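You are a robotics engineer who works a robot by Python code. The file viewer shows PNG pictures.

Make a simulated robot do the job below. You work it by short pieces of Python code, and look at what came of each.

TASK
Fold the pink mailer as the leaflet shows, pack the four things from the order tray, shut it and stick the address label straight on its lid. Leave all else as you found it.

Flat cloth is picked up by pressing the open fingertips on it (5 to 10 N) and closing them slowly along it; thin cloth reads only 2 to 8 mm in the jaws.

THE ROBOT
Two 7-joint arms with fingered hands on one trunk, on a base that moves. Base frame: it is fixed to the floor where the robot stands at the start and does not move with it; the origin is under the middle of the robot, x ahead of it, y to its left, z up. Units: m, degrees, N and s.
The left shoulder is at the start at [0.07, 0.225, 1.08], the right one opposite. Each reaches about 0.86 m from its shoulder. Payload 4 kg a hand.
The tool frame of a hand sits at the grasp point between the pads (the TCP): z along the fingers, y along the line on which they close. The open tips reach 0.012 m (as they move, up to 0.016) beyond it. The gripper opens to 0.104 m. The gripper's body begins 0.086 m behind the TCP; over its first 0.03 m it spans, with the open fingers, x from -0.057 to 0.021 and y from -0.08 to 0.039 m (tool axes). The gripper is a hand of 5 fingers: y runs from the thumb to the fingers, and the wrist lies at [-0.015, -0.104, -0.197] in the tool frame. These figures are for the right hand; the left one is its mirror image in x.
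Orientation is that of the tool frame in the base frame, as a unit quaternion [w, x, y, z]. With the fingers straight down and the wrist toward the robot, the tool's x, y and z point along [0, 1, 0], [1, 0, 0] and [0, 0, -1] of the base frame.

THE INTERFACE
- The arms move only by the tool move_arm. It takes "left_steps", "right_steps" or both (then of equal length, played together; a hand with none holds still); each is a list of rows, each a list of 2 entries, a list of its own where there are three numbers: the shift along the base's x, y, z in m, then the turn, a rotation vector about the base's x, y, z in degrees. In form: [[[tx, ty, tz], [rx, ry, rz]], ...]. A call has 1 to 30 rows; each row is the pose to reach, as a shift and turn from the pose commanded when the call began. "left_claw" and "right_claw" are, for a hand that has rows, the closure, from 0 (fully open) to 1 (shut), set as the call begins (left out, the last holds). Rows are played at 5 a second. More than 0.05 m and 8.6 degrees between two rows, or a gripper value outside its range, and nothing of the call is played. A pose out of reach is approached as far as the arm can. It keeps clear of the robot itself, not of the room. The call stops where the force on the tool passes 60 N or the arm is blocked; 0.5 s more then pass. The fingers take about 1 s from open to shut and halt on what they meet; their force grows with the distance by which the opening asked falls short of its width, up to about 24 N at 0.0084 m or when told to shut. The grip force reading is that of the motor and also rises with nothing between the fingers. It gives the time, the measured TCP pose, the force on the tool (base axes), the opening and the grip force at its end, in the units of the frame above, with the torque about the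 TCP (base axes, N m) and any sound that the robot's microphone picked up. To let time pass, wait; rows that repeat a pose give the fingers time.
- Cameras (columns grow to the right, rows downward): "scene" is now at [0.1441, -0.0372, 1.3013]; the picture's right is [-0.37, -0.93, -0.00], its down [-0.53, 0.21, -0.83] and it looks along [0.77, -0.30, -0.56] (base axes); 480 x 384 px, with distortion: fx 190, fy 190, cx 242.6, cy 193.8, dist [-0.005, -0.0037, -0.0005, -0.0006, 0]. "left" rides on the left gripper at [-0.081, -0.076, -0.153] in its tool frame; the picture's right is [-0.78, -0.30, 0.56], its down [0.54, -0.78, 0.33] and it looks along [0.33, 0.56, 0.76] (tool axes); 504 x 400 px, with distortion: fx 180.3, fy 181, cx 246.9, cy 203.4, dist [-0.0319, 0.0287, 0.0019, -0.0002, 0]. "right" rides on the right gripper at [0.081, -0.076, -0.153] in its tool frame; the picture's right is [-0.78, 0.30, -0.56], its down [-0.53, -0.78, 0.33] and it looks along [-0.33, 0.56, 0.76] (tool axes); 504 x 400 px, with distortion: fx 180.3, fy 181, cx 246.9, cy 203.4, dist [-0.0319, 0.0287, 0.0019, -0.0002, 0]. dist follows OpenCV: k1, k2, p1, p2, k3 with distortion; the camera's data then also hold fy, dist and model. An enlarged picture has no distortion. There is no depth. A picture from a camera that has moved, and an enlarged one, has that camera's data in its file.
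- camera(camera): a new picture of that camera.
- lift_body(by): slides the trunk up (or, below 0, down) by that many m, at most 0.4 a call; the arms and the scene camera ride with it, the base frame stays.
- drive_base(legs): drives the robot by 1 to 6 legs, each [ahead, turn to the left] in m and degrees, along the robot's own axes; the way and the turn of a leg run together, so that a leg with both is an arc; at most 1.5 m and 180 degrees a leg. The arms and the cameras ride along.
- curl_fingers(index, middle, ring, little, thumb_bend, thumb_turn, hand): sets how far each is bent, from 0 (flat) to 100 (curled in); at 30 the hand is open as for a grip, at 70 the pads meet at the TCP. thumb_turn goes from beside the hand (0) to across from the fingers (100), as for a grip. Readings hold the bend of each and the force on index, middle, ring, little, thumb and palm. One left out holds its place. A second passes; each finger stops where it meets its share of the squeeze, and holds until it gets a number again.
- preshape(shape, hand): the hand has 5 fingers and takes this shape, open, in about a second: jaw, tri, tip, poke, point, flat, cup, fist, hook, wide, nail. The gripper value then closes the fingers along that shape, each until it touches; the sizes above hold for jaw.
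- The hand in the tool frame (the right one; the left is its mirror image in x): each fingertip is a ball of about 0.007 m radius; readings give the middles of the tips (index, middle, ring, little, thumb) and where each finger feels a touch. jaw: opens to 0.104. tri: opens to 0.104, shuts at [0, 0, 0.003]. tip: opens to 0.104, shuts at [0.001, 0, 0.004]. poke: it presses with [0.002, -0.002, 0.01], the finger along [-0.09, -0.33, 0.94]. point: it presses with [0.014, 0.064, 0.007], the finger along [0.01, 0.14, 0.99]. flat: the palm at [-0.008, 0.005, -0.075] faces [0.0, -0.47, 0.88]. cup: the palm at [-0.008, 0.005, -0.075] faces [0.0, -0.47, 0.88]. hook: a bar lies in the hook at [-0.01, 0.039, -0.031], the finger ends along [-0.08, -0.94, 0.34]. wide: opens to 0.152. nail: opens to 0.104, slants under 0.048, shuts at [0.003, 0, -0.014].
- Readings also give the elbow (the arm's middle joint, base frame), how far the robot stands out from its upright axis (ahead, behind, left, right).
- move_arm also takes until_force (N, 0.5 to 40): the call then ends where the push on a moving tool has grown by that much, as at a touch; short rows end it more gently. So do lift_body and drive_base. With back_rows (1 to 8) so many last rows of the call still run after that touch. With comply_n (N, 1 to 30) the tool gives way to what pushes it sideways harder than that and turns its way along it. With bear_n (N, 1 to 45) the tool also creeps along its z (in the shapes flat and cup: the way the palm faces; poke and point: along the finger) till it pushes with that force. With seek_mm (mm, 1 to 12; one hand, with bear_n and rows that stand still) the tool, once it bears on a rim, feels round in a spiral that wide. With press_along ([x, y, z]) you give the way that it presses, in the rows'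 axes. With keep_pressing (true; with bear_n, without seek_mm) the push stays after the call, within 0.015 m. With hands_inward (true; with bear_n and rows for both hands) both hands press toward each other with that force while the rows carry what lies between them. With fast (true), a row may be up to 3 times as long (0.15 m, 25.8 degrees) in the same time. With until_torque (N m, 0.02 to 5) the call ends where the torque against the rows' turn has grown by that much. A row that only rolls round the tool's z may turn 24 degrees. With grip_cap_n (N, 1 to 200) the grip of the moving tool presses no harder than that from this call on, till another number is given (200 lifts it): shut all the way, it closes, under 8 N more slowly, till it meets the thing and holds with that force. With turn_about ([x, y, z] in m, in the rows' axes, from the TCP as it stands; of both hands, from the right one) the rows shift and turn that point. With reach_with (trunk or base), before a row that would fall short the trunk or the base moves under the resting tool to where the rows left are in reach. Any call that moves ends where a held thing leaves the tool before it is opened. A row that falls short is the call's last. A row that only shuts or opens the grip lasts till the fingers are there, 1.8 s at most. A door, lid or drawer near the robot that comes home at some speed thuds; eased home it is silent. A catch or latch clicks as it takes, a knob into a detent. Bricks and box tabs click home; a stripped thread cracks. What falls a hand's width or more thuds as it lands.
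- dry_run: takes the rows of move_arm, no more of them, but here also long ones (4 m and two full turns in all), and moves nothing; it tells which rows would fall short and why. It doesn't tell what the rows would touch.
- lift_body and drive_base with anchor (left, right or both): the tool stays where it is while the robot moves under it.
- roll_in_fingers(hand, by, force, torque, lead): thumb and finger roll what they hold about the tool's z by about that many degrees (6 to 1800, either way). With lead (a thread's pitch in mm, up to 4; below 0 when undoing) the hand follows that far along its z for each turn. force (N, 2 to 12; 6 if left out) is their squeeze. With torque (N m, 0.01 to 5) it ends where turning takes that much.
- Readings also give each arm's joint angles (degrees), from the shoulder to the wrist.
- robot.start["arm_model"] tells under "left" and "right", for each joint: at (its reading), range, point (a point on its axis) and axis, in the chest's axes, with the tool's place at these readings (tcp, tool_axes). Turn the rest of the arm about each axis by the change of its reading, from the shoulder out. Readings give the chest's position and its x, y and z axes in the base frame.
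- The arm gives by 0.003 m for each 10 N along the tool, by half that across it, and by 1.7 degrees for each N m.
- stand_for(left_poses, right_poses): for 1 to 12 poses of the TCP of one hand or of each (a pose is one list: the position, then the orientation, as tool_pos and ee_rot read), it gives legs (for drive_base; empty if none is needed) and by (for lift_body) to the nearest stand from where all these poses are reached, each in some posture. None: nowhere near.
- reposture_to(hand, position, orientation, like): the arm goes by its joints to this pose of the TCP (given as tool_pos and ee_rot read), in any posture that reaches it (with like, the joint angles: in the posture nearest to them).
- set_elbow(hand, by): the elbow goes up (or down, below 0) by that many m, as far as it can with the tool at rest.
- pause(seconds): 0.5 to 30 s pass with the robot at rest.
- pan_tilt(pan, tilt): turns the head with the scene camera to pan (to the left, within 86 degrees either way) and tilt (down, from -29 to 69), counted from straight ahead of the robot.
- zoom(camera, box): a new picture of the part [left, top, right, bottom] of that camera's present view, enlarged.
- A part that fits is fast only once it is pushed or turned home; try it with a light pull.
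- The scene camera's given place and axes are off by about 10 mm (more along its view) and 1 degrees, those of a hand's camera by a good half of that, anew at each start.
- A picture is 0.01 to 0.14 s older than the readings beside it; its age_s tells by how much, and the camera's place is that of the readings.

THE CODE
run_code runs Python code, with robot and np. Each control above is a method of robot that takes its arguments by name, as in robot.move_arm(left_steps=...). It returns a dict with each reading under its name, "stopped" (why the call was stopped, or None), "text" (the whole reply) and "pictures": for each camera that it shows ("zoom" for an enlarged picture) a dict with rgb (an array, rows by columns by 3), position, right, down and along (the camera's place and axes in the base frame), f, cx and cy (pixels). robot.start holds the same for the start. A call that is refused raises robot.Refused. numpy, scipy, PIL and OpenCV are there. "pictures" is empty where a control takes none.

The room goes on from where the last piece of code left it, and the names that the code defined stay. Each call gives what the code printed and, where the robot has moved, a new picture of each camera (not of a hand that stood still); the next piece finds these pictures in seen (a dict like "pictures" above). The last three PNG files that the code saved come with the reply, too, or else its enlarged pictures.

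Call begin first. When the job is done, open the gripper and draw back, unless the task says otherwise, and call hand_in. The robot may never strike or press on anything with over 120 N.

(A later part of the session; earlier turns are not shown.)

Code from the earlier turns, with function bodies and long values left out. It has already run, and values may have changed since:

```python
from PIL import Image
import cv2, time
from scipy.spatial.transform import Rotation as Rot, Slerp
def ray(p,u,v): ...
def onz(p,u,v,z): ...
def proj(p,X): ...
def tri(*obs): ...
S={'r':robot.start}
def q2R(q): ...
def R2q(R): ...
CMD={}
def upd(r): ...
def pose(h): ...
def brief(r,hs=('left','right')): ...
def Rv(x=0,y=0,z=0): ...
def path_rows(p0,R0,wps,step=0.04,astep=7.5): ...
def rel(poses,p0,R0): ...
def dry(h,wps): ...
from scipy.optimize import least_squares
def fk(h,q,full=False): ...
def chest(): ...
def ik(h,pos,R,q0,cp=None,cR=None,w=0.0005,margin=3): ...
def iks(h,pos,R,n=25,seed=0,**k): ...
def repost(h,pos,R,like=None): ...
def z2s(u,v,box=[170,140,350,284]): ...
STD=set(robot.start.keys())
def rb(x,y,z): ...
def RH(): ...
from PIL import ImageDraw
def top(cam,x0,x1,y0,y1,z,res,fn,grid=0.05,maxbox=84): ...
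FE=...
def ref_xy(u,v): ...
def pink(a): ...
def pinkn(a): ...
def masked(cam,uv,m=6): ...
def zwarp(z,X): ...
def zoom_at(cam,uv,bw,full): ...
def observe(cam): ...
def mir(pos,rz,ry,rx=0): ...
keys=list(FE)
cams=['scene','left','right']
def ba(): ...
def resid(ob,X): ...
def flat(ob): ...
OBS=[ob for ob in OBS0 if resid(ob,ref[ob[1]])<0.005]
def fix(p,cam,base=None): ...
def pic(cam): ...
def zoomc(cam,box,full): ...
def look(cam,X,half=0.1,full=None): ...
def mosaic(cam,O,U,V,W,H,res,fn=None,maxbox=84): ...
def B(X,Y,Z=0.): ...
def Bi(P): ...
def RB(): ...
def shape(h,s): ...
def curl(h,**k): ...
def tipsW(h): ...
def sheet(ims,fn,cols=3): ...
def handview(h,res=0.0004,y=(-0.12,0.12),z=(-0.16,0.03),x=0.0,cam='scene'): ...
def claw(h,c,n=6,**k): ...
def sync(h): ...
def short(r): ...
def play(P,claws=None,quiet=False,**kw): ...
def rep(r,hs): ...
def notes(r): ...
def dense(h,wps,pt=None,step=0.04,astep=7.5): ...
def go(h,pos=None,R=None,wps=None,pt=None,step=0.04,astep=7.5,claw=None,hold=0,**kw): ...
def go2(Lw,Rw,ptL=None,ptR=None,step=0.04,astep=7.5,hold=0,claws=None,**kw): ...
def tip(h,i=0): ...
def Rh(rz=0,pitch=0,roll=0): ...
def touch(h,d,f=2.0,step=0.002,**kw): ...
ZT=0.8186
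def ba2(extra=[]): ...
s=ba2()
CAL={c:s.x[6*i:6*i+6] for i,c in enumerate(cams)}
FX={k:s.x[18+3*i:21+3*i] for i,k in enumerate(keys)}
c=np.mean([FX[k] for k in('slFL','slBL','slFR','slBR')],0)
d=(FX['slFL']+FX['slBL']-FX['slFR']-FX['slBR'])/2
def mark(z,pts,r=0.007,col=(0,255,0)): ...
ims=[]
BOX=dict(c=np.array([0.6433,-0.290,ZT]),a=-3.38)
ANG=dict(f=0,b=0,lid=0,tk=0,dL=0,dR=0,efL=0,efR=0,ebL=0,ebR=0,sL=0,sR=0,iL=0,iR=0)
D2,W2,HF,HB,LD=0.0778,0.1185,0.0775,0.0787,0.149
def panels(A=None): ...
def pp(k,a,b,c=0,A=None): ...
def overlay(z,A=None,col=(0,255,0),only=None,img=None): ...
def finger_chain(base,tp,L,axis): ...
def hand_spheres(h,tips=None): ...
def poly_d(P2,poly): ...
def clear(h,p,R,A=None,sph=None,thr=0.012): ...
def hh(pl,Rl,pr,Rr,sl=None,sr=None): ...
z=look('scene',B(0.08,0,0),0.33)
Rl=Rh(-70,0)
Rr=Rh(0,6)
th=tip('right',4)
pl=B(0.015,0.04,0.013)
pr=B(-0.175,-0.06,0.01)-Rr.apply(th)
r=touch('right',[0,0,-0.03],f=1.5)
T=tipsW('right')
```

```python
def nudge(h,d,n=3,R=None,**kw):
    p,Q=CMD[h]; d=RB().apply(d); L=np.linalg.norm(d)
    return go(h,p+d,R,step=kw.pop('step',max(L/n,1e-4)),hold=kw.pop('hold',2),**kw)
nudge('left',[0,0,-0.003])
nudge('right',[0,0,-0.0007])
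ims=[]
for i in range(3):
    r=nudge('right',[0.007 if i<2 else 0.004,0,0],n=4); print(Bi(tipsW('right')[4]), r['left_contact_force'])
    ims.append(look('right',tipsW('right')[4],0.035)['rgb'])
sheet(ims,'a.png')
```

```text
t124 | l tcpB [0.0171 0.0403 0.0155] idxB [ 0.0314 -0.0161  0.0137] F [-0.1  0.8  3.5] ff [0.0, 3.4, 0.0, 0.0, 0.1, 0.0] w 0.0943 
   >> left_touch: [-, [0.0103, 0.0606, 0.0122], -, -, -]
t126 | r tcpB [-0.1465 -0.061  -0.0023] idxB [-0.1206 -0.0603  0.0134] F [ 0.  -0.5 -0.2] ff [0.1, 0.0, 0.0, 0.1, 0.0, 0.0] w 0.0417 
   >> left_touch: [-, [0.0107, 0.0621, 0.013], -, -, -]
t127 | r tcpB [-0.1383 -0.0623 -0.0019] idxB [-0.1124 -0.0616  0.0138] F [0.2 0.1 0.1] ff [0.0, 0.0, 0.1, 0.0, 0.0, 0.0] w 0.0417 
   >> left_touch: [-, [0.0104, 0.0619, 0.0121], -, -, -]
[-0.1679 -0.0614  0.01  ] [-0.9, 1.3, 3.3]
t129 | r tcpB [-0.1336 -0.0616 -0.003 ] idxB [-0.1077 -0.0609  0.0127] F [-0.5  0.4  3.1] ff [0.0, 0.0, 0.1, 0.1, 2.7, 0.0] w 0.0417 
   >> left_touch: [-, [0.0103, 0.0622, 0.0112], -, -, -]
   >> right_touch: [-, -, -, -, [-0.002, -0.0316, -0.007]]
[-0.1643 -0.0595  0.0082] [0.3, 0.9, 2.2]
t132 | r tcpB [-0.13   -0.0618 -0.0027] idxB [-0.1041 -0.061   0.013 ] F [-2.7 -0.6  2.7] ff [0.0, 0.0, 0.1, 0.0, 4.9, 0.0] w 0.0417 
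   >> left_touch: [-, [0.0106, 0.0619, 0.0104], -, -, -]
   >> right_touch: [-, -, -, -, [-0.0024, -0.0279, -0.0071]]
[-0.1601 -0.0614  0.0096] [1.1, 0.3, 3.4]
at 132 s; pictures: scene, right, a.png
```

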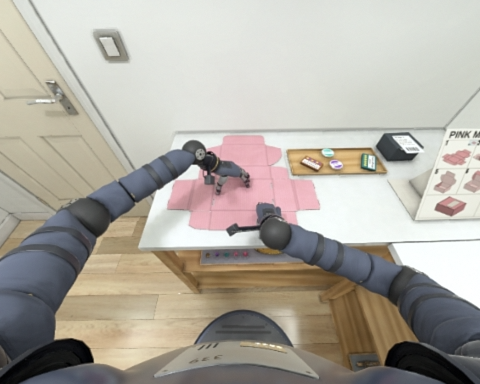

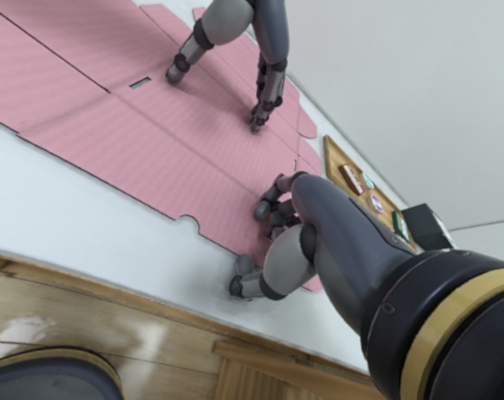

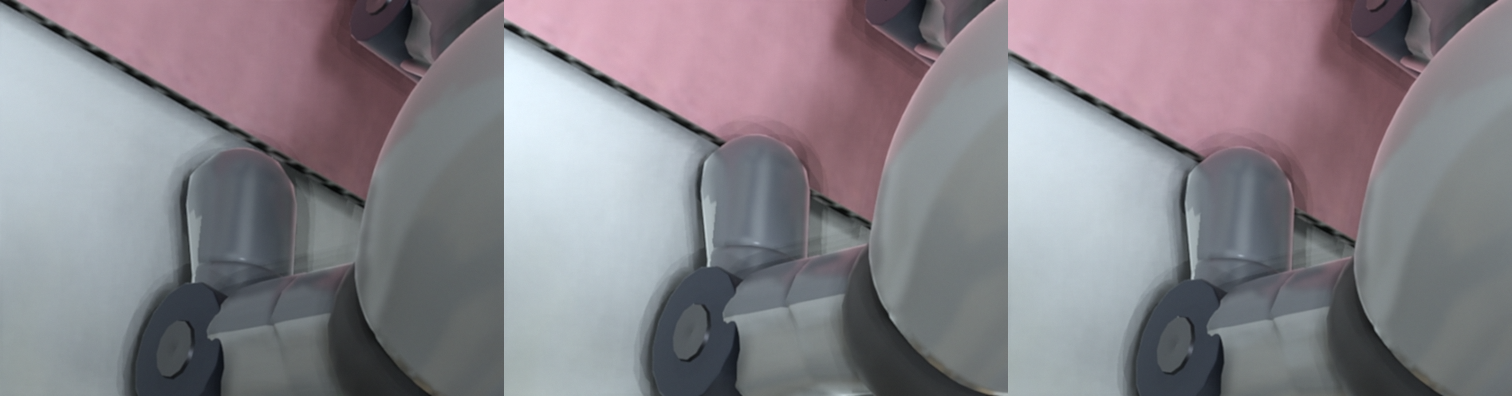

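```python
BLEND=[0.0]
def play(P,claws=None,quiet=False,**kw):
    n=max(len(v) for v in P.values()); P={h:list(v)+[v[-1]]*(n-len(v)) for h,v in P.items()}
    i=0
    while i<n:
        a={}
        for h in P:
            a[h+'_steps']=rel(P[h][i:i+30],*CMD[h])
            if claws and h in claws: a[h+'_claw']=claws[h]
        r=upd(robot.move_arm(**a,**kw))
        bad=short(r) or any(k in kw for k in('bear_n','comply_n','reach_with'))
        for h in P:
            p,R=pose(h); pc,Rc=P[h][i:i+30][-1]
            if bad or np.linalg.norm(p-pc)>0.008: sync(h)
            else:
                k=0.4 if np.linalg.norm(r[h+'_contact_force'])<1.8 and np.linalg.norm(pc-CMD[h][0])>0.03 else 0.0
                CMD[h]=[pc+k*(p-pc),Rot.from_rotvec(k*(R*Rc.inv()).as_rotvec())*Rc]
        i+=30
        if short(r): break
    if not quiet: rep(r,P.keys())
    return r
def notes(r):
    for l in r['text'].split('\n'):
        k=l.split(':')[0]
        if k not in STD and l.strip() and 'joints allow' not in l and 'mean force' not in l and not l.startswith('stopped in'): print('   >>',l)
ims=[]
for d in ([0.001,0,0],[0.0005,0,0.003],[0.0005,0,0.004]):
    r=nudge('right',d,n=4); print(Bi(tipsW('right')[4]), r['left_contact_force'])
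    ims.append(look('right',tipsW('right')[4],0.035)['rgb'])
    ims.append(look('left',tipsW('right')[4],0.05)['rgb'])
sheet(ims[::2]+ims[1::2],'a.png')
```

```text
t136 | r tcpB [-0.1281 -0.0608 -0.0029] idxB [-0.1023 -0.0601  0.0129] F [-0.6 -0.4  1. ] ff [0.0, 0.1, 0.0, 0.1, 3.0, 0.1] w 0.0417 
   >> left_touch: [-, [0.0097, 0.0625, 0.0118], -, -, -]
   >> right_touch: [-, -, -, -, [-0.0013, -0.0295, -0.0065]]
[-0.1583 -0.0604  0.0093] [0.6, 1.7, 4.2]
t139 | r tcpB [-0.1282 -0.0617  0.    ] idxB [-0.1024 -0.0609  0.0158] F [-1.5  0.1 -0.4] ff [0.1, 0.0, 0.0, 0.0, 0.8, 0.0] w 0.0416 
   >> left_touch: [-, [0.0106, 0.0628, 0.0103], -, -, -]
   >> right_touch: [-, -, -, -, [-0.0026, -0.023, -0.0074]]
[-0.1588 -0.0598  0.012 ] [0.8, 1.2, 4.8]
t142 | r tcpB [-0.1263 -0.0604  0.0028] idxB [-0.1004 -0.0597  0.0186] F [ 0.1  0.1 -0.2] ff [0.0, 0.0, 0.1, 0.1, 0.1, 0.0] w 0.0411 
   >> left_touch: [-, [0.0097, 0.0616, 0.0125], -, -, -]
[-0.1568 -0.0586  0.0149] [0.7, -0.1, 5.0]
at 143 s; pictures: scene, right, a.png
```

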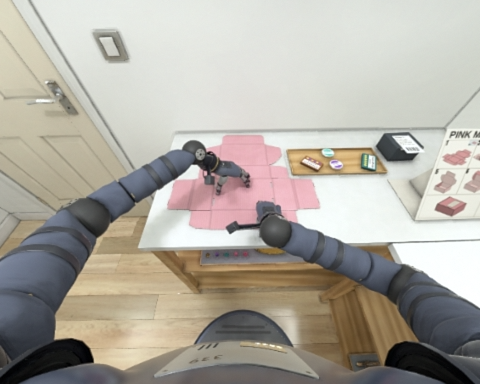

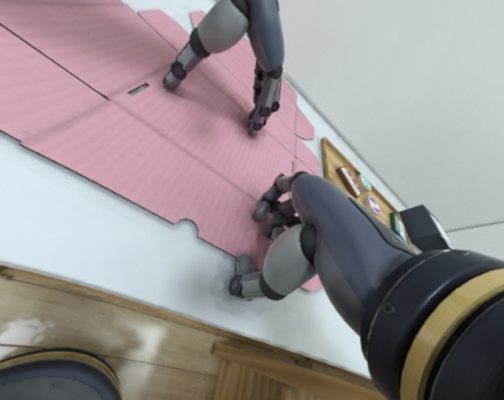

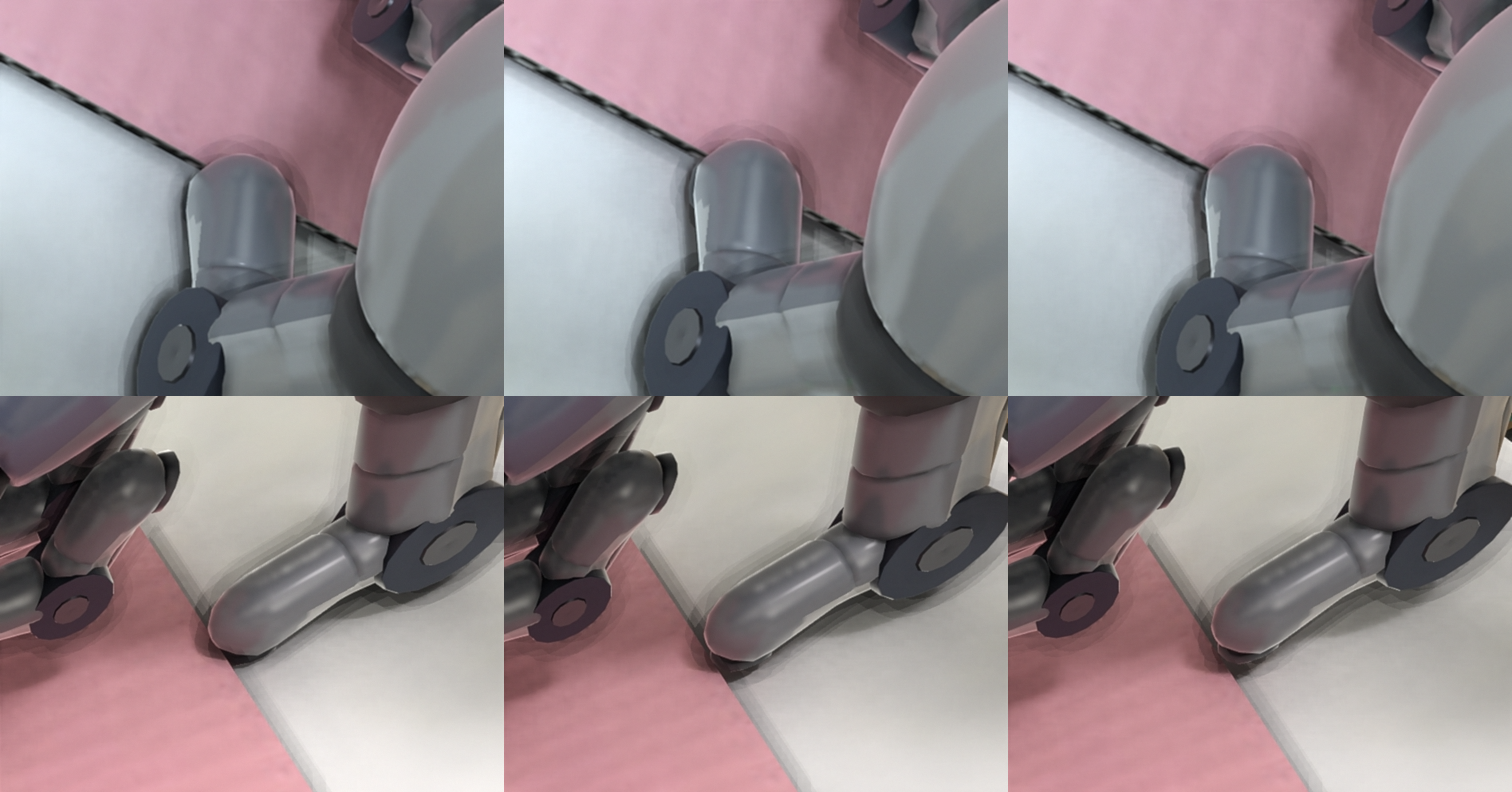

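```python
def show(views,fn='a.png',cols=3,A=None,ov=True,scale=1,only=None):
    ims=[]
    for cam,X,half in views:
        z=look(cam,X,half); im=overlay(z,A,only=only) if ov else z['rgb']
        ims.append(cv2.resize(np.ascontiguousarray(im),None,fx=scale,fy=scale) if scale!=1 else im)
    sheet(ims,fn,cols)
show([('scene',B(0.06,0,0),0.31),('right',B(-0.15,0.0,0),0.06),('left',B(-0.15,-0.04,0),0.06)])
```

```text
at 147 s; pictures: a.png
```

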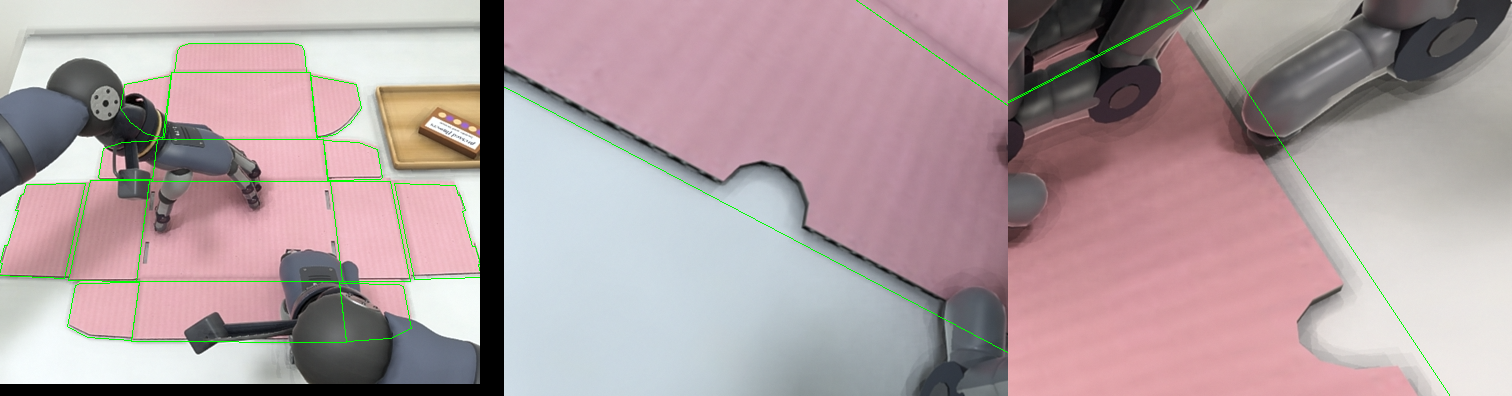

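```python
from scipy.ndimage import map_coordinates
FREE={'base':[], 'f':[2],'b':[],'lid':[]}
def edge_samples(A,ds=0.008):
    out=[]
    for k,(o,u,v,n,poly) in panels(A).items():
        m=len(poly)
        for i in range(m):
            a,b=np.array(poly[i]),np.array(poly[(i+1)%m]);L=np.linalg.norm(b-a)
            if L<0.012: continue
            for t in (np.arange(max(1,int(L/ds)))+.5)/max(1,int(L/ds)):
                q=a+(b-a)*t
                if k=='f' and i==2 and abs(q[0])<0.014: continue
                hinge=None
                if k=='base': hinge=['f','sL','b','sR'][i]
                elif abs(a[1])<1e-6 and abs(b[1])<1e-6: continue
                elif k in('f','b') and i in(1,3): hinge='e'+k+('L' if i==1 else 'R')
                elif k=='b' and i==2: hinge='lid'
                elif k=='lid': hinge=[None,'dL','tk','dR'][i]
                elif k in('sL','sR') and i==2: hinge='i'+k[1]
                if hinge and abs({**ANG,**A}[hinge])<35: continue
                out.append((k,q,(b-a)/L))
    return out
def sample_pts(smp,A):
    P=panels(A); X=np.array([P[k][0]+q[0]*P[k][1]+q[1]*P[k][2] for k,q,t in smp]); T=np.array([t[0]*P[k][1]+t[1]*P[k][2] for k,q,t in smp])
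    return BOX['c']+RB().apply(X),RB().apply(T)
def visible(z,X,smp,A):
    o=Bi(z['position']);Xb=Bi(X);vis=np.ones(len(X),bool);ks=np.array([s[0] for s in smp])
    for k,(po,u,v,n,poly) in panels(A).items():
        d=Xb-o;den=d@n;t=((po-o)@n)/np.where(abs(den)<1e-9,1e-9,den);Q=o+d*t[:,None]-po
        hit=(t>0)&((1-t)*np.linalg.norm(d,axis=1)>0.006)&(poly_d(np.stack([Q@u,Q@v],1),poly)<0.001)&(ks!=k)
        vis&=~hit
    for h in('left','right'):
        C,r_,_=hand_spheres(h);p,R=pose(h);C=p+R.apply(C)
        el=np.array(S['r'][h+'_elbow']);w=p+R.apply([-.015 if h=='right' else .015,-.104,-.197]);C=np.r_[C,np.linspace(w,el,12)];r_=np.r_[r_,[.045]*12]
        keep=np.linalg.norm(C-z['position'],axis=1)>r_+0.025;C,r_=C[keep],r_[keep]
        d=X-z['position'];L=np.linalg.norm(d,axis=1);d=d/L[:,None];E=C-z['position'];t=d@E.T
        dist=np.sqrt(np.maximum((E*E).sum(1)[None]-t*t,0));vis&=~((dist<r_+0.003)&(t>0)&(t<L[:,None]+0.01)).any(1)
    return vis
def fit(zs,par,ranges=(12,8,5,3),only=None,quiet=False):
    prep=[]
    for z in zs:
        a=cv2.GaussianBlur(np.array(z['rgb']).astype(np.float32),(0,0),0.9);prep.append(((a[...,0]-a[...,1])/(a[...,0]+a[...,1]+20),np.log(a.mean(2)+10)))
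    def get(): return np.array([BOX['c'][0]*1e3 if k=='x' else BOX['c'][1]*1e3 if k=='y' else BOX['c'][2]*1e3 if k=='z' else BOX['a'] if k=='a' else ANG[k] for k in par],float)
    def put(x):
        for k,v in zip(par,x):
            if k in('x','y','z'): BOX['c']['xyz'.index(k)]=v/1e3
            elif k=='a': BOX['a']=float(v)
            else: ANG[k]=float(v)
    for rg in ranges:
        smp=[s for s in edge_samples({}) if not only or s[0] in only];X,T=sample_pts(smp,{});M=[]
        for z,(pk,lum) in zip(zs,prep):
            Hh,Ww=pk.shape;front=(X-z['position'])@z['along']>0.03
            uv=proj(z,X);t=proj(z,X+T*.001)-uv;t/=np.linalg.norm(t,axis=1)[:,None]+1e-9;nn=np.stack([-t[:,1],t[:,0]],1)
            ok=front&visible(z,X,smp,{})&(uv[:,0]>rg+2)&(uv[:,0]<Ww-rg-3)&(uv[:,1]>rg+2)&(uv[:,1]<Hh-rg-3)
            idx=np.where(ok)[0]
            if not len(idx): M.append(None);continue
            s=np.arange(-rg-1,rg+1.01,0.5)
            def prof(im): return np.mean([map_coordinates(im,[(uv[idx,None,1]+s*nn[idx,None,1]+e*t[idx,None,1]),(uv[idx,None,0]+s*nn[idx,None,0]+e*t[idx,None,0])],order=1,mode='nearest') for e in(-2,0,2)],0)
            a,b=prof(pk),prof(lum);g=np.abs(a[:,4:]-a[:,:-4])*8+np.minimum(np.abs(b[:,4:]-b[:,:-4]),0.25);g*=1-0.3*(s[2:-2]/rg)**2
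            j=g.argmax(1);good=(g.max(1)>0.06)&(a.max(1)>0.06)
            M.append((idx[good],(uv[idx]+s[2:-2][j][:,None]*nn[idx])[good],nn[idx][good]))
        x0=get()
        def f(x):
            put(x);X,_=sample_pts(smp,{});res=[(x-x0)*0.03]
            for z,m in zip(zs,M):
                if m is not None and len(m[0]): res.append(((proj(z,X[m[0]])-m[1])*m[2]).sum(1))
            return np.concatenate(res)
        s_=least_squares(f,x0,loss='cauchy',f_scale=max(1,rg/4),diff_step=None,max_nfev=15);put(s_.x)
    if not quiet: print('fit n=%d med=%.2fpx'%(len(s_.fun)-len(par),np.median(np.abs(s_.fun[len(par):]))),{k:round(float(v),1) for k,v in zip(par,s_.x)})
def track(par,views,fn='a.png',ranges=(12,8,5,3),scale=1,cols=3,only=None):
    zs=[look(*v) for v in views];fit(zs,par,ranges,only)
    if fn: sheet([cv2.resize(overlay(z),None,fx=scale,fy=scale) for z in zs],fn,cols)
    return zs
zs=track(['x','y','a','f'],[('scene',B(0.06,0,0),0.31),('right',B(-0.13,0.04,0),0.12),('left',B(-0.1,-0.04,0),0.14)])
```

```text
fit n=309 med=0.49px {'x': 647.4, 'y': -289.9, 'a': -2.9, 'f': 0.2}
at 150 s; pictures: a.png
```

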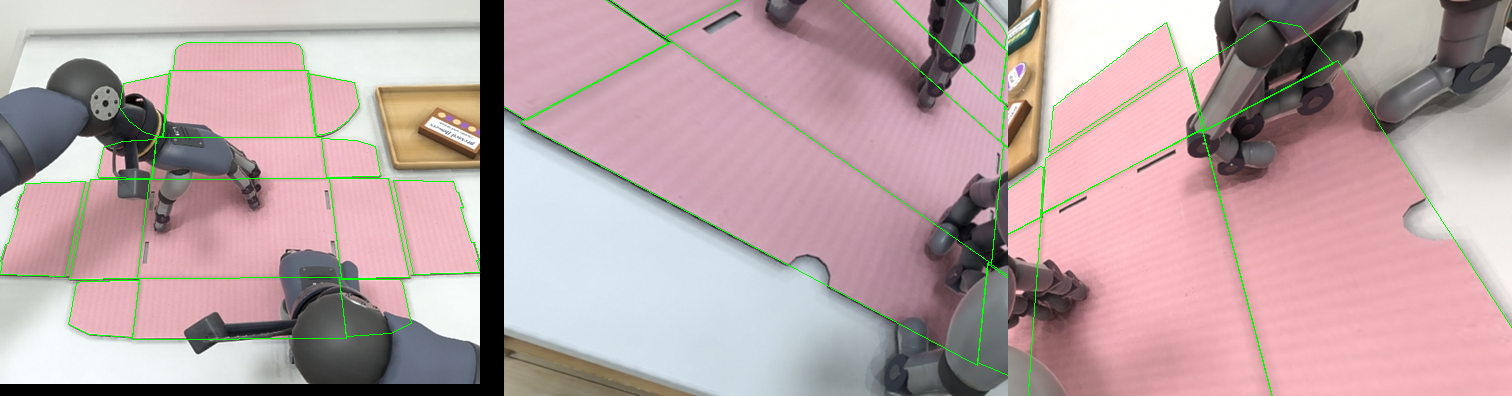

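```python
def tr(r,h): return r.get(h+'_touch')
def thB(h='right',i=4): return Bi(tipsW(h)[i])
def log(r,h,i):
    print('   tip',thB(h,i).round(4),'F',RB().inv().apply(r.get(h+'_mean force',r[h+'_contact_force'])).round(1),'ff',r[h+'_finger forces'],'touch',tr(r,h),'| other',RB().inv().apply(r.get(('left' if h=='right' else 'right')+'_mean force',[0,0,0])).round(1), r['stopped'] or '')
r=nudge('left',[0,0,-0.004],quiet=True); log(r,'left',1)
r=nudge('right',[-0.008,0,0],quiet=True)
r=nudge('right',[0,0,-0.007],n=5,quiet=True); log(r,'right',4)
for i in range(6):
    r=nudge('right',[0.002,0,0],n=2,hold=3,quiet=True); log(r,'right',4)
    if RB().inv().apply(r['right_mean force'])[0]<-5: break
zs=track(['x','y','a','f'],[('scene',B(0.06,0,0),0.31),('right',B(-0.15,-0.04,0),0.04),('left',B(-0.155,-0.06,0),0.03)],ranges=(8,5,3))
```

```text
tip [ 0.0409 -0.0135  0.0116] F [0.3 0.4 7.9] ff [0.1, 7.5, 0.0, 0.0, 0.2, 0.0] touch [None, [0.0092, 0.0625, 0.011], None, None, None] | other [ 0.2 -0.5  0.1] 
   tip [-0.1694 -0.057   0.0092] F [0.  0.2 1.1] ff [0.1, 0.1, 0.1, 0.0, 2.5, 0.0] touch [None, None, None, None, [-0.0031, -0.0309, -0.0067]] | other [0.2 0.5 7.6] 
   tip [-0.1671 -0.0587  0.0085] F [-0.4 -0.3  2.4] ff [0.1, 0.1, 0.0, 0.1, 1.3, 0.1] touch [None, None, None, None, [-0.0023, -0.0317, -0.0075]] | other [-0.4  1.   7.8] 
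   tip [-0.1653 -0.058   0.0102] F [-0.7  0.1  1.7] ff [0.0, 0.1, 0.0, 0.1, 1.1, 0.0] touch [None, None, None, None, [-0.0025, -0.0306, -0.0071]] | other [0.5 0.8 7.9] 
   tip [-0.1651 -0.0599  0.0088] F [-1.1 -0.2  2.3] ff [0.0, 0.0, 0.1, 0.0, 2.1, 0.0] touch [None, None, None, None, [-0.002, -0.0317, -0.0068]] | other [-0.1  0.7  7.7] 
   tip [-0.1617 -0.0586  0.0097] F [-1.5  0.1  2.2] ff [0.0, 0.0, 0.1, 0.1, 3.7, 0.0] touch [None, None, None, None, [-0.0021, -0.0274, -0.007]] | other [0.5 0.4 7.2] 
   tip [-0.1613 -0.0577  0.0096] F [-4.3 -1.2  3. ] ff [0.1, 0.1, 0.0, 0.0, 6.3, 0.1] touch [None, None, None, None, [0.0002, -0.0278, -0.008]] | other [0.1 0.2 7.4] 
   tip [-0.1595 -0.0563  0.0101] F [-4.7 -1.2  2.6] ff [0.1, 0.0, 0.1, 0.0, 6.5, 0.1] touch [None, None, None, None, [-0.0008, -0.0268, -0.0071]] | other [1.4 0.3 6.6] 
fit n=210 med=0.45px {'x': 650.5, 'y': -290.1, 'a': -2.7, 'f': -1.8}
at 169 s; pictures: scene, right, a.png
```

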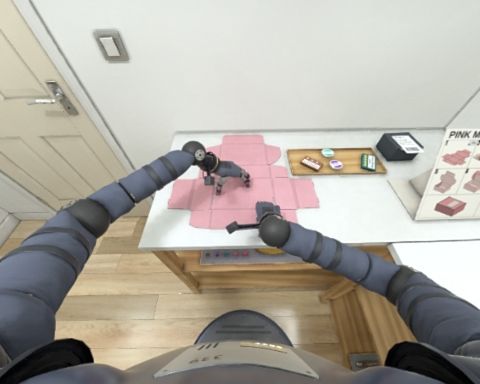

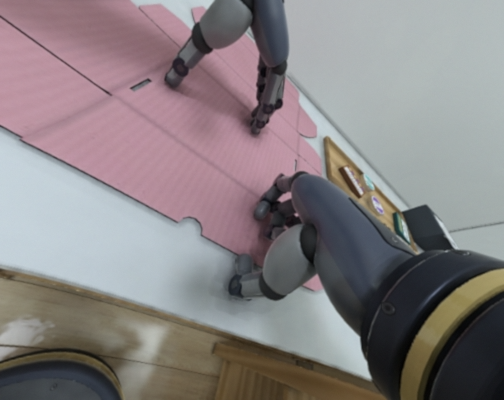

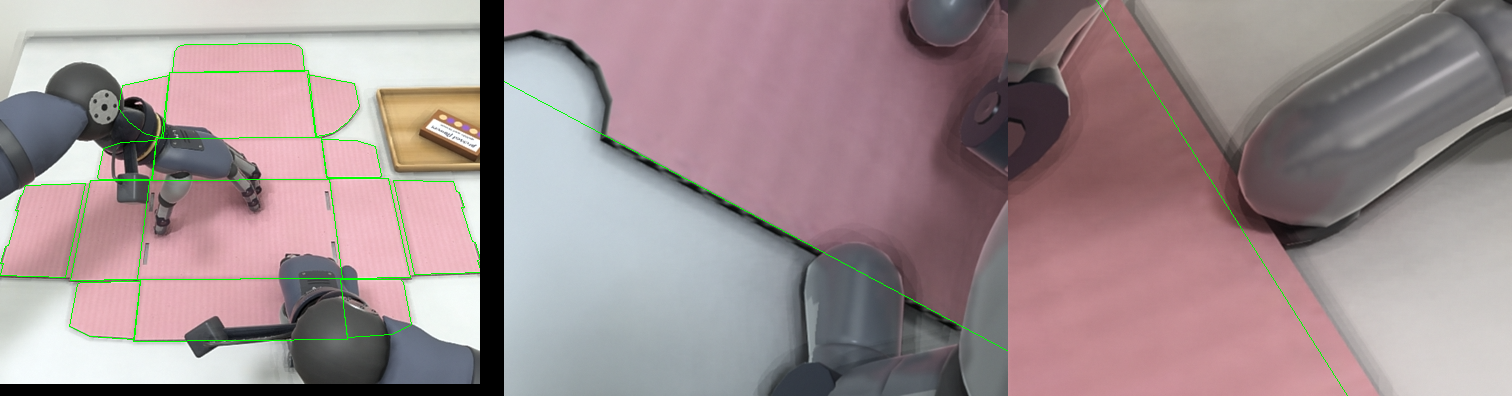

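```python
ANG['f']=0
Rr_=0.0775; prev=0
for zz in (0.004,0.008,0.013,0.019):
    dx=Rr_-np.sqrt(Rr_**2-zz**2); dxp=Rr_-np.sqrt(Rr_**2-prev**2)
    r=nudge('right',[dx-dxp+0.0003,0,zz-prev],n=3,hold=3,quiet=True); log(r,'right',4); prev=zz
    if r['right_finger forces'][4]<0.3: break
ANG['f']=np.degrees(np.arcsin(zz/Rr_))*0.8
show([('scene',B(0.06,0,0),0.31),('right',B(-0.15,-0.04,0.01),0.06),('left',B(-0.155,-0.06,0.01),0.05)])
```

```text
tip [-0.1621 -0.0563  0.0122] F [-3.   0.4 -0.7] ff [0.0, 0.1, 0.0, 0.1, 3.0, 0.1] touch [None, None, None, None, [-0.0008, -0.024, -0.0063]] | other [ 1.2 -0.   7. ] 
   tip [-0.158  -0.0584  0.0164] F [-0.5 -0.2  0.2] ff [0.0, 0.0, 0.0, 0.1, 0.0, 0.1] touch None | other [1.5 0.4 7.3]
at 176 s; pictures: scene, right, a.png
```

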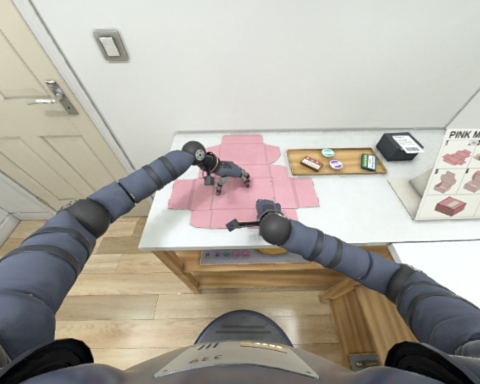

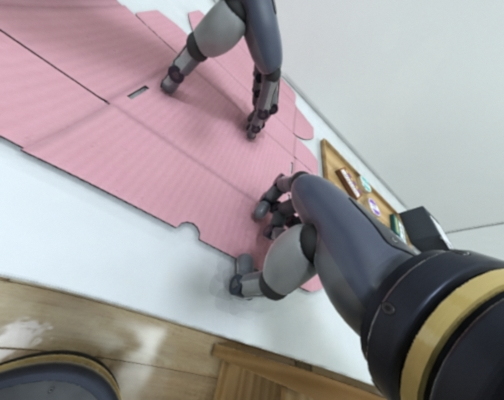

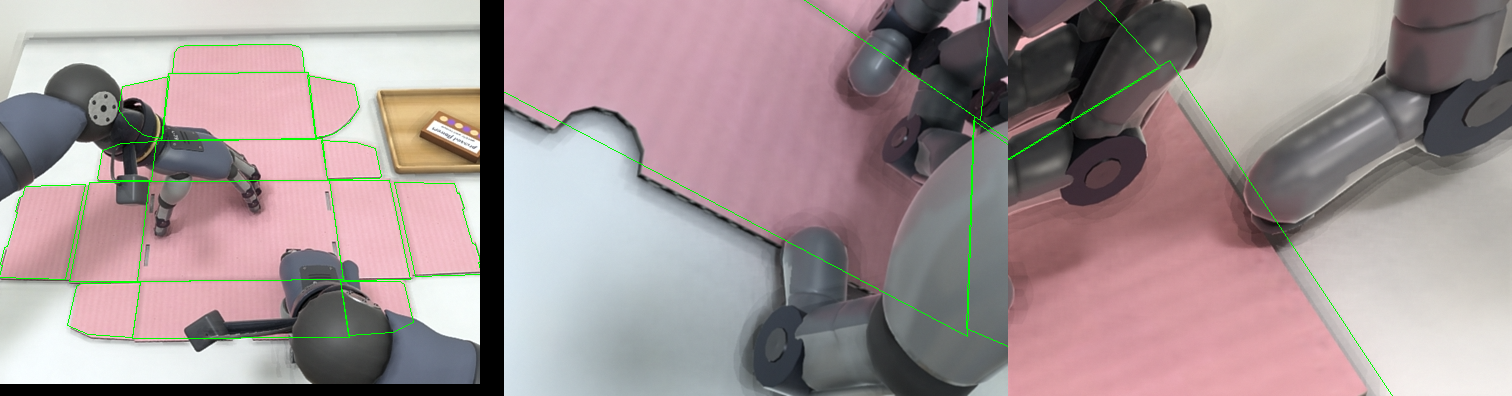

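```python
ANG['f']=0
r=nudge('right',[-0.014,0,0.008],quiet=True)
curl('right',index=97)
Rr=Rh(0,-7); th=tip('right',4)
print(clear('right',B(-0.172,-0.06,0.009)-Rr.apply(th),Rr))
go('right',B(-0.172,-0.06,0.018),Rr,pt=th)
r=touch('right',[0,0,-0.015],f=1.5,quiet=True); log(r,'right',4)
r=nudge('right',[0,0,-0.0015],quiet=True); log(r,'right',4)
for i in range(8):
    r=nudge('right',[0.002,0,0],n=2,hold=3,quiet=True); log(r,'right',4)
    if RB().inv().apply(r['right_mean force'])[0]<-4 or thB()[0]>-0.156: break
zs=track(['x','y','a'],[('scene',B(0.06,0,0),0.31),('right',B(-0.15,-0.04,0),0.04),('left',B(-0.155,-0.06,0),0.03)],ranges=(8,5,3))
```

```text
right [83.0, 93.0, 95.0, 96.0, 43.0, 100.0] [[0.0064, -0.0006, -0.0285], [-0.01, -0.0041, -0.0472], [-0.0254, -0.0066, -0.0547], [-0.0367, -0.0082, -0.0624], [0.0013, -0.0276, -0.0147]] [0.0, 0.0, 0.1, 0.0, 0.0, 0.1]
{'table': (1, 'th2'), 'f': (1, 'idx1+')}
t182 | r tcpB [-0.1475 -0.0609 -0.0016] idxB [-0.1502 -0.0564  0.0528] F [0.7 0.6 0.6] ff [0.0, 0.0, 0.0, 0.0, 0.0, 0.0] w 0.0275 
   >> left_touch: [-, [0.0089, 0.0621, 0.0108], -, -, -]
   tip [-0.1707 -0.0582  0.0096] F [-1.5  0.  -0.5] ff [0.0, 0.0, 0.0, 0.0, 0.0, 0.0] touch None | other [0. 0. 0.] stopped in row 6 (right hand): the force on the tool changed by as much as was asked; the commanded pose now lies on the row's line, as far along as the tool got
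   tip [-0.1708 -0.0584  0.0092] F [-0.6 -0.1  4.6] ff [0.1, 0.0, 0.0, 0.0, 4.5, 0.1] touch [None, None, None, None, [-0.0018, -0.0221, -0.0075]] | other [ 0.2 -0.2  0.4] 
   tip [-0.1703 -0.0579  0.0096] F [-1.4  0.1  4.6] ff [0.0, 0.0, 0.1, 0.1, 4.8, 0.0] touch [None, None, None, None, [-0.002, -0.0222, -0.0071]] | other [-0.3  0.3  0.2] 
   tip [-0.1671 -0.0586  0.0092] F [-1.8  0.1  4.3] ff [0.0, 0.0, 0.1, 0.0, 4.6, 0.0] touch [None, None, None, None, [-0.0018, -0.0222, -0.0073]] | other [-0.  -0.1  0.1] 
   tip [-0.1666 -0.0581  0.0094] F [-2.  -0.1  5. ] ff [0.1, 0.0, 0.0, 0.0, 4.8, 0.0] touch [None, None, None, None, [-0.0024, -0.0213, -0.0071]] | other [-0.   0.   0.1] 
   tip [-0.165  -0.0595  0.0093] F [-1.5  0.2  5.1] ff [0.0, 0.1, 0.0, 0.1, 4.9, 0.0] touch [None, None, None, None, [-0.0011, -0.0218, -0.0069]] | other [0.2 0.1 0.3] 
   tip [-0.1625 -0.0594  0.0088] F [-1.6  0.1  4.9] ff [0.0, 0.1, 0.0, 0.1, 4.8, 0.1] touch [None, None, None, None, [-0.0021, -0.0223, -0.007]] | other [ 0.2 -0.2  0.5] 
   tip [-0.1603 -0.06    0.0099] F [-1.6  0.   5. ] ff [0.1, 0.0, 0.0, 0.0, 4.9, 0.1] touch [None, None, None, None, [-0.0018, -0.0223, -0.0071]] | other [0.1 0.2 0.2] 
   tip [-0.1595 -0.0577  0.0107] F [-2.6 -0.1  5.5] ff [0.1, 0.0, 0.1, 0.0, 5.7, 0.1] touch [None, None, None, None, [-0.002, -0.0231, -0.0075]] | other [ 0.2 -0.3  0.1] 
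   tip [-0.1582 -0.0567  0.0098] F [-2.2 -0.2  5.3] ff [0.0, 0.0, 0.1, 0.0, 5.7, 0.0] touch [None, None, None, None, [-0.0019, -0.0234, -0.0073]] | other [0.5 0.1 0.4] 
fit n=204 med=0.54px {'x': 652.7, 'y': -290.5, 'a': -2.0}
at 198 s; pictures: scene, right, a.png
```

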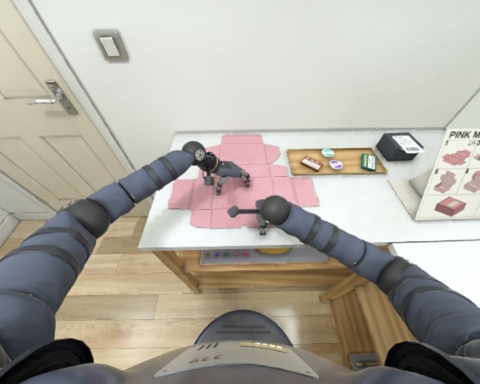

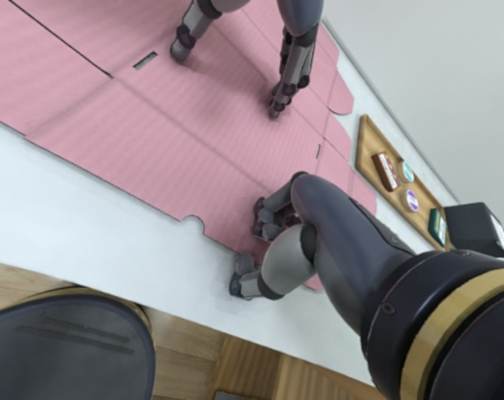

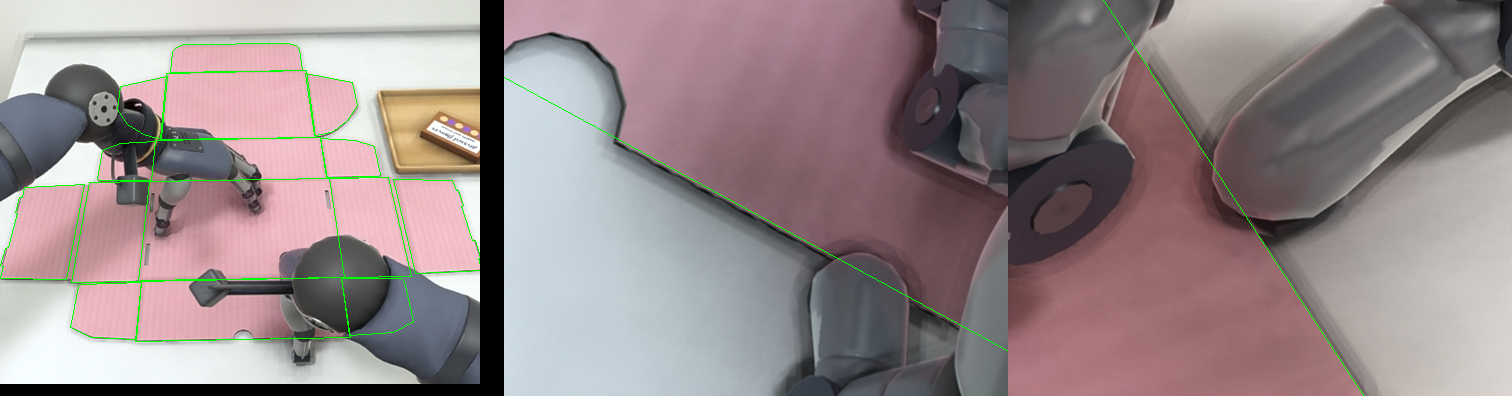

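```python
sync('left')
r=nudge('left',[0,0,-0.009],n=4,quiet=True); log(r,'left',1)
for i in range(4):
    r=nudge('right',[0.0015,0,0],n=2,hold=3,quiet=True); log(r,'right',4)
    if RB().inv().apply(r['right_mean force'])[0]<-6 or thB()[0]>-0.156: break
zs=track(['x','y','a'],[('scene',B(0.06,0,0),0.31),('right',B(-0.15,-0.04,0),0.04),('left',B(-0.155,-0.06,0),0.03)],ranges=(8,5,3))
print(thB())
```

```text
tip [ 0.0375 -0.0132  0.0111] F [-1.7  2.1 13. ] ff [0.0, 9.3, 0.1, 0.1, 4.9, 0.1] touch [None, [0.0081, 0.0613, 0.0119], None, None, [-0.0011, -0.0628, 0.0063]] | other [-0.4 -0.2  3.3] 
   tip [-0.1603 -0.0551  0.0104] F [-2.5 -0.2  4. ] ff [0.0, 0.1, 0.1, 0.0, 4.6, 0.2] touch [None, None, None, None, [-0.0012, -0.0232, -0.0081]] | other [-2.6  3.1 13.5] 
   tip [-0.1591 -0.056   0.0095] F [-3.1 -0.4  4. ] ff [0.0, 0.0, 0.0, 0.1, 5.2, 0.0] touch [None, None, None, None, [-0.0008, -0.0224, -0.008]] | other [-2.5  3.2 13.3] 
   tip [-0.1595 -0.056   0.0106] F [-4.8 -0.8  4. ] ff [0.0, 0.0, 0.0, 0.0, 6.7, 0.0] touch [None, None, None, None, [-0.0002, -0.0239, -0.0078]] | other [-1.9  3.5 13.1] 
   tip [-0.159  -0.0587  0.0099] F [-5.4 -1.   4.8] ff [0.0, 0.0, 0.1, 0.0, 7.5, 0.0] touch [None, None, None, None, [0.001, -0.0242, -0.0091]] | other [-0.8  3.4 12.5] 
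fit n=195 med=0.49px {'x': 654.0, 'y': -291.2, 'a': -1.7}
[-0.1606 -0.0572  0.0099]
at 209 s; pictures: scene, right, a.png
```

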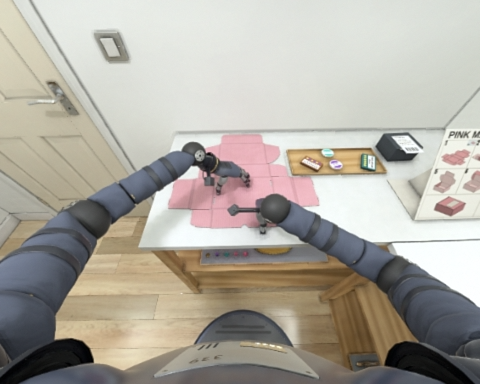

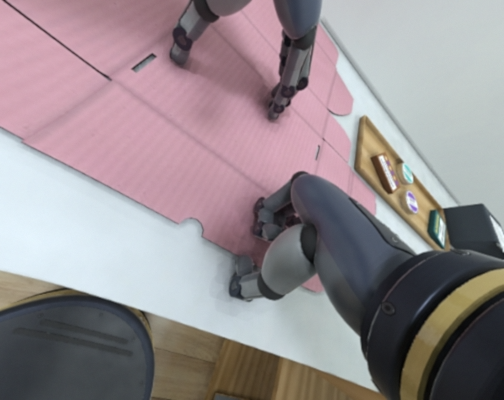

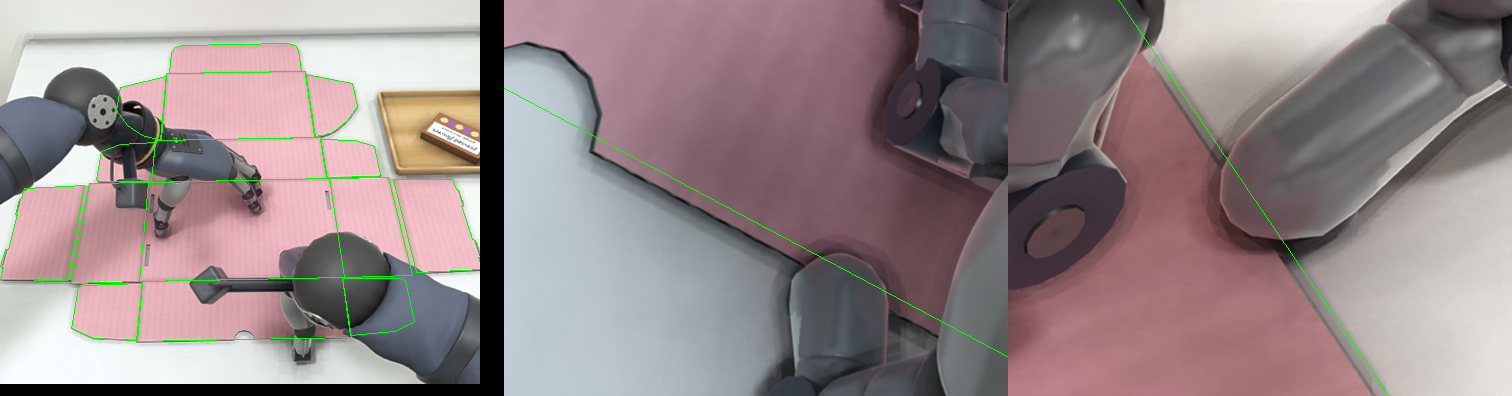

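```python
prev=0; r=nudge('right',[0,0,0.002],n=2,hold=3,quiet=True); log(r,'right',4)
for zz in (0.003,0.007,0.012,0.018):
    dx=Rr_-np.sqrt(Rr_**2-zz**2); dxp=Rr_-np.sqrt(Rr_**2-prev**2)
    r=nudge('right',[dx-dxp,0,zz-prev],n=3,hold=3,quiet=True); log(r,'right',4); prev=zz
    if r['right_finger forces'][4]<0.3: break
ANG['f']=np.degrees(np.arcsin(zz/Rr_))*0.8
show([('scene',B(0.06,0,0),0.31),('right',B(-0.15,-0.04,0.01),0.06),('left',B(-0.155,-0.06,0.01),0.05)])
```

```text
tip [-0.1592 -0.0555  0.0097] F [-4.6 -0.4  1.8] ff [0.1, 0.1, 0.0, 0.0, 5.5, 0.1] touch [None, None, None, None, [-0.0002, -0.0241, -0.0081]] | other [-0.3  1.1 12.9] 
   tip [-0.1587 -0.0581  0.011 ] F [-3.5 -1.1 -0.4] ff [0.0, 0.0, 0.1, 0.0, 3.1, 0.0] touch [None, None, None, None, [-0.0022, -0.0244, -0.0069]] | other [-0.6  1.4 13.3] 
   tip [-0.1596 -0.057   0.0162] F [-3.4 -0.9 -1. ] ff [0.0, 0.0, 0.0, 0.0, 3.2, 0.1] touch [None, None, None, None, [-0.002, -0.0244, -0.0059]] | other [-0.4  1.6 13.5] 
   tip [-0.155  -0.0542  0.0213] F [0.3 0.  0.2] ff [0.0, 0.0, 0.0, 0.0, 0.0, 0.0] touch None | other [-0.6  1.7 13.9]
at 219 s; pictures: scene, right, a.png
```

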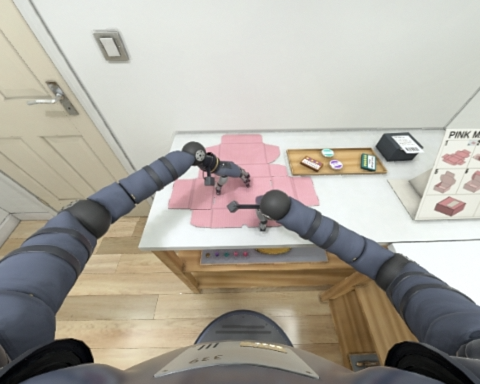

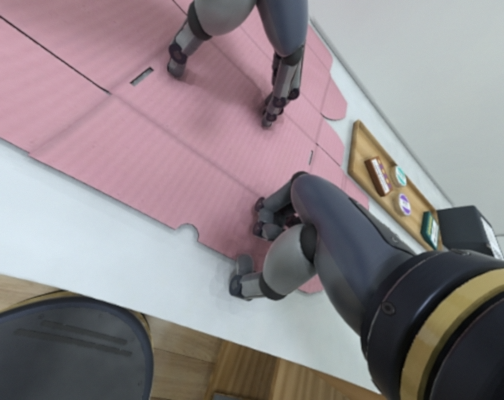

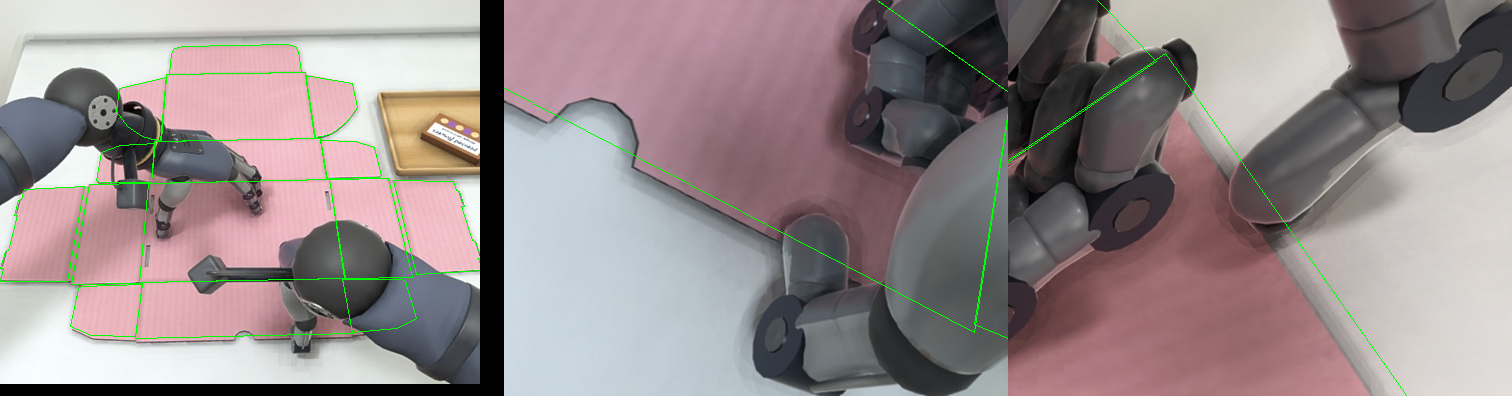

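```python
ANG['f']=2
r=nudge('right',[-0.014,0,0.0],quiet=True)
zs=track(['x','y','a','f'],[('scene',B(0.06,0,0),0.31),('scene',B(-0.1,0.1,0),0.12),('right',B(-0.12,0.02,0),0.12)],ranges=(8,5,3),fn=None)
r=nudge('right',[0,0,0.0092-thB()[2]-0.0015],n=5,quiet=True); log(r,'right',4)
r=nudge('right',[-0.163-thB()[0],0,0],n=4,quiet=True); log(r,'right',4)
for i in range(7):
    r=nudge('right',[0.0015,0,0],n=2,hold=3,quiet=True); log(r,'right',4)
    if RB().inv().apply(r['right_mean force'])[0]<-5 or thB()[0]>-0.154: break
show([('right',B(-0.15,-0.04,0.0),0.04),('left',B(-0.155,-0.06,0.0),0.03)],ov=False)
```

```text
fit n=256 med=0.50px {'x': 654.6, 'y': -290.8, 'a': -1.7, 'f': 0.6}
   tip [-0.1691 -0.0561  0.0097] F [ 0.1 -0.2  3.1] ff [0.1, 0.0, 0.1, 0.0, 2.9, 0.1] touch [None, None, None, None, [-0.0022, -0.0228, -0.0075]] | other [-1.3  2.7 14.2] 
   tip [-0.1646 -0.0544  0.0098] F [-1.4  0.1  3. ] ff [0.1, 0.0, 0.0, 0.1, 3.6, 0.0] touch [None, None, None, None, [-0.0019, -0.0227, -0.0078]] | other [-0.9  2.1 14. ] 
   tip [-0.1624 -0.0556  0.0093] F [-0.9 -0.2  3.2] ff [0.0, 0.1, 0.0, 0.1, 3.4, 0.0] touch [None, None, None, None, [-0.002, -0.0225, -0.0067]] | other [-0.4  1.9 13.6] 
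   tip [-0.163  -0.055   0.0099] F [-1.2  0.1  3.5] ff [0.0, 0.1, 0.1, 0.0, 3.5, 0.1] touch [None, None, None, None, [-0.0018, -0.0226, -0.0069]] | other [-0.2  1.2 13.1] 
   tip [-0.1603 -0.0562  0.0106] F [-1.8 -0.3  3.8] ff [0.1, 0.0, 0.0, 0.1, 3.8, 0.0] touch [None, None, None, None, [-0.0012, -0.023, -0.0083]] | other [-0.   1.8 13.1] 
   tip [-0.1598 -0.0555  0.0101] F [-2.8 -0.7  3.7] ff [0.0, 0.0, 0.0, 0.0, 5.1, 0.1] touch [None, None, None, None, [-0.0009, -0.0241, -0.008]] | other [-0.4  1.5 13.3] 
   tip [-0.1599 -0.0545  0.0104] F [-5.  -1.4  4.4] ff [0.0, 0.0, 0.0, 0.1, 7.2, 0.0] touch [None, None, None, None, [-0.0004, -0.0248, -0.0088]] | other [ 0.2  2.3 13. ] 
   tip [-0.1594 -0.0559  0.0091] F [-7.7 -0.7  6.8] ff [0.1, 0.0, 0.1, 0.0, 10.3, 0.0] touch [None, None, None, None, [0.0001, -0.025, -0.0075]] | other [ 1.2  1.9 12.5]
at 237 s; pictures: scene, right, a.png
```

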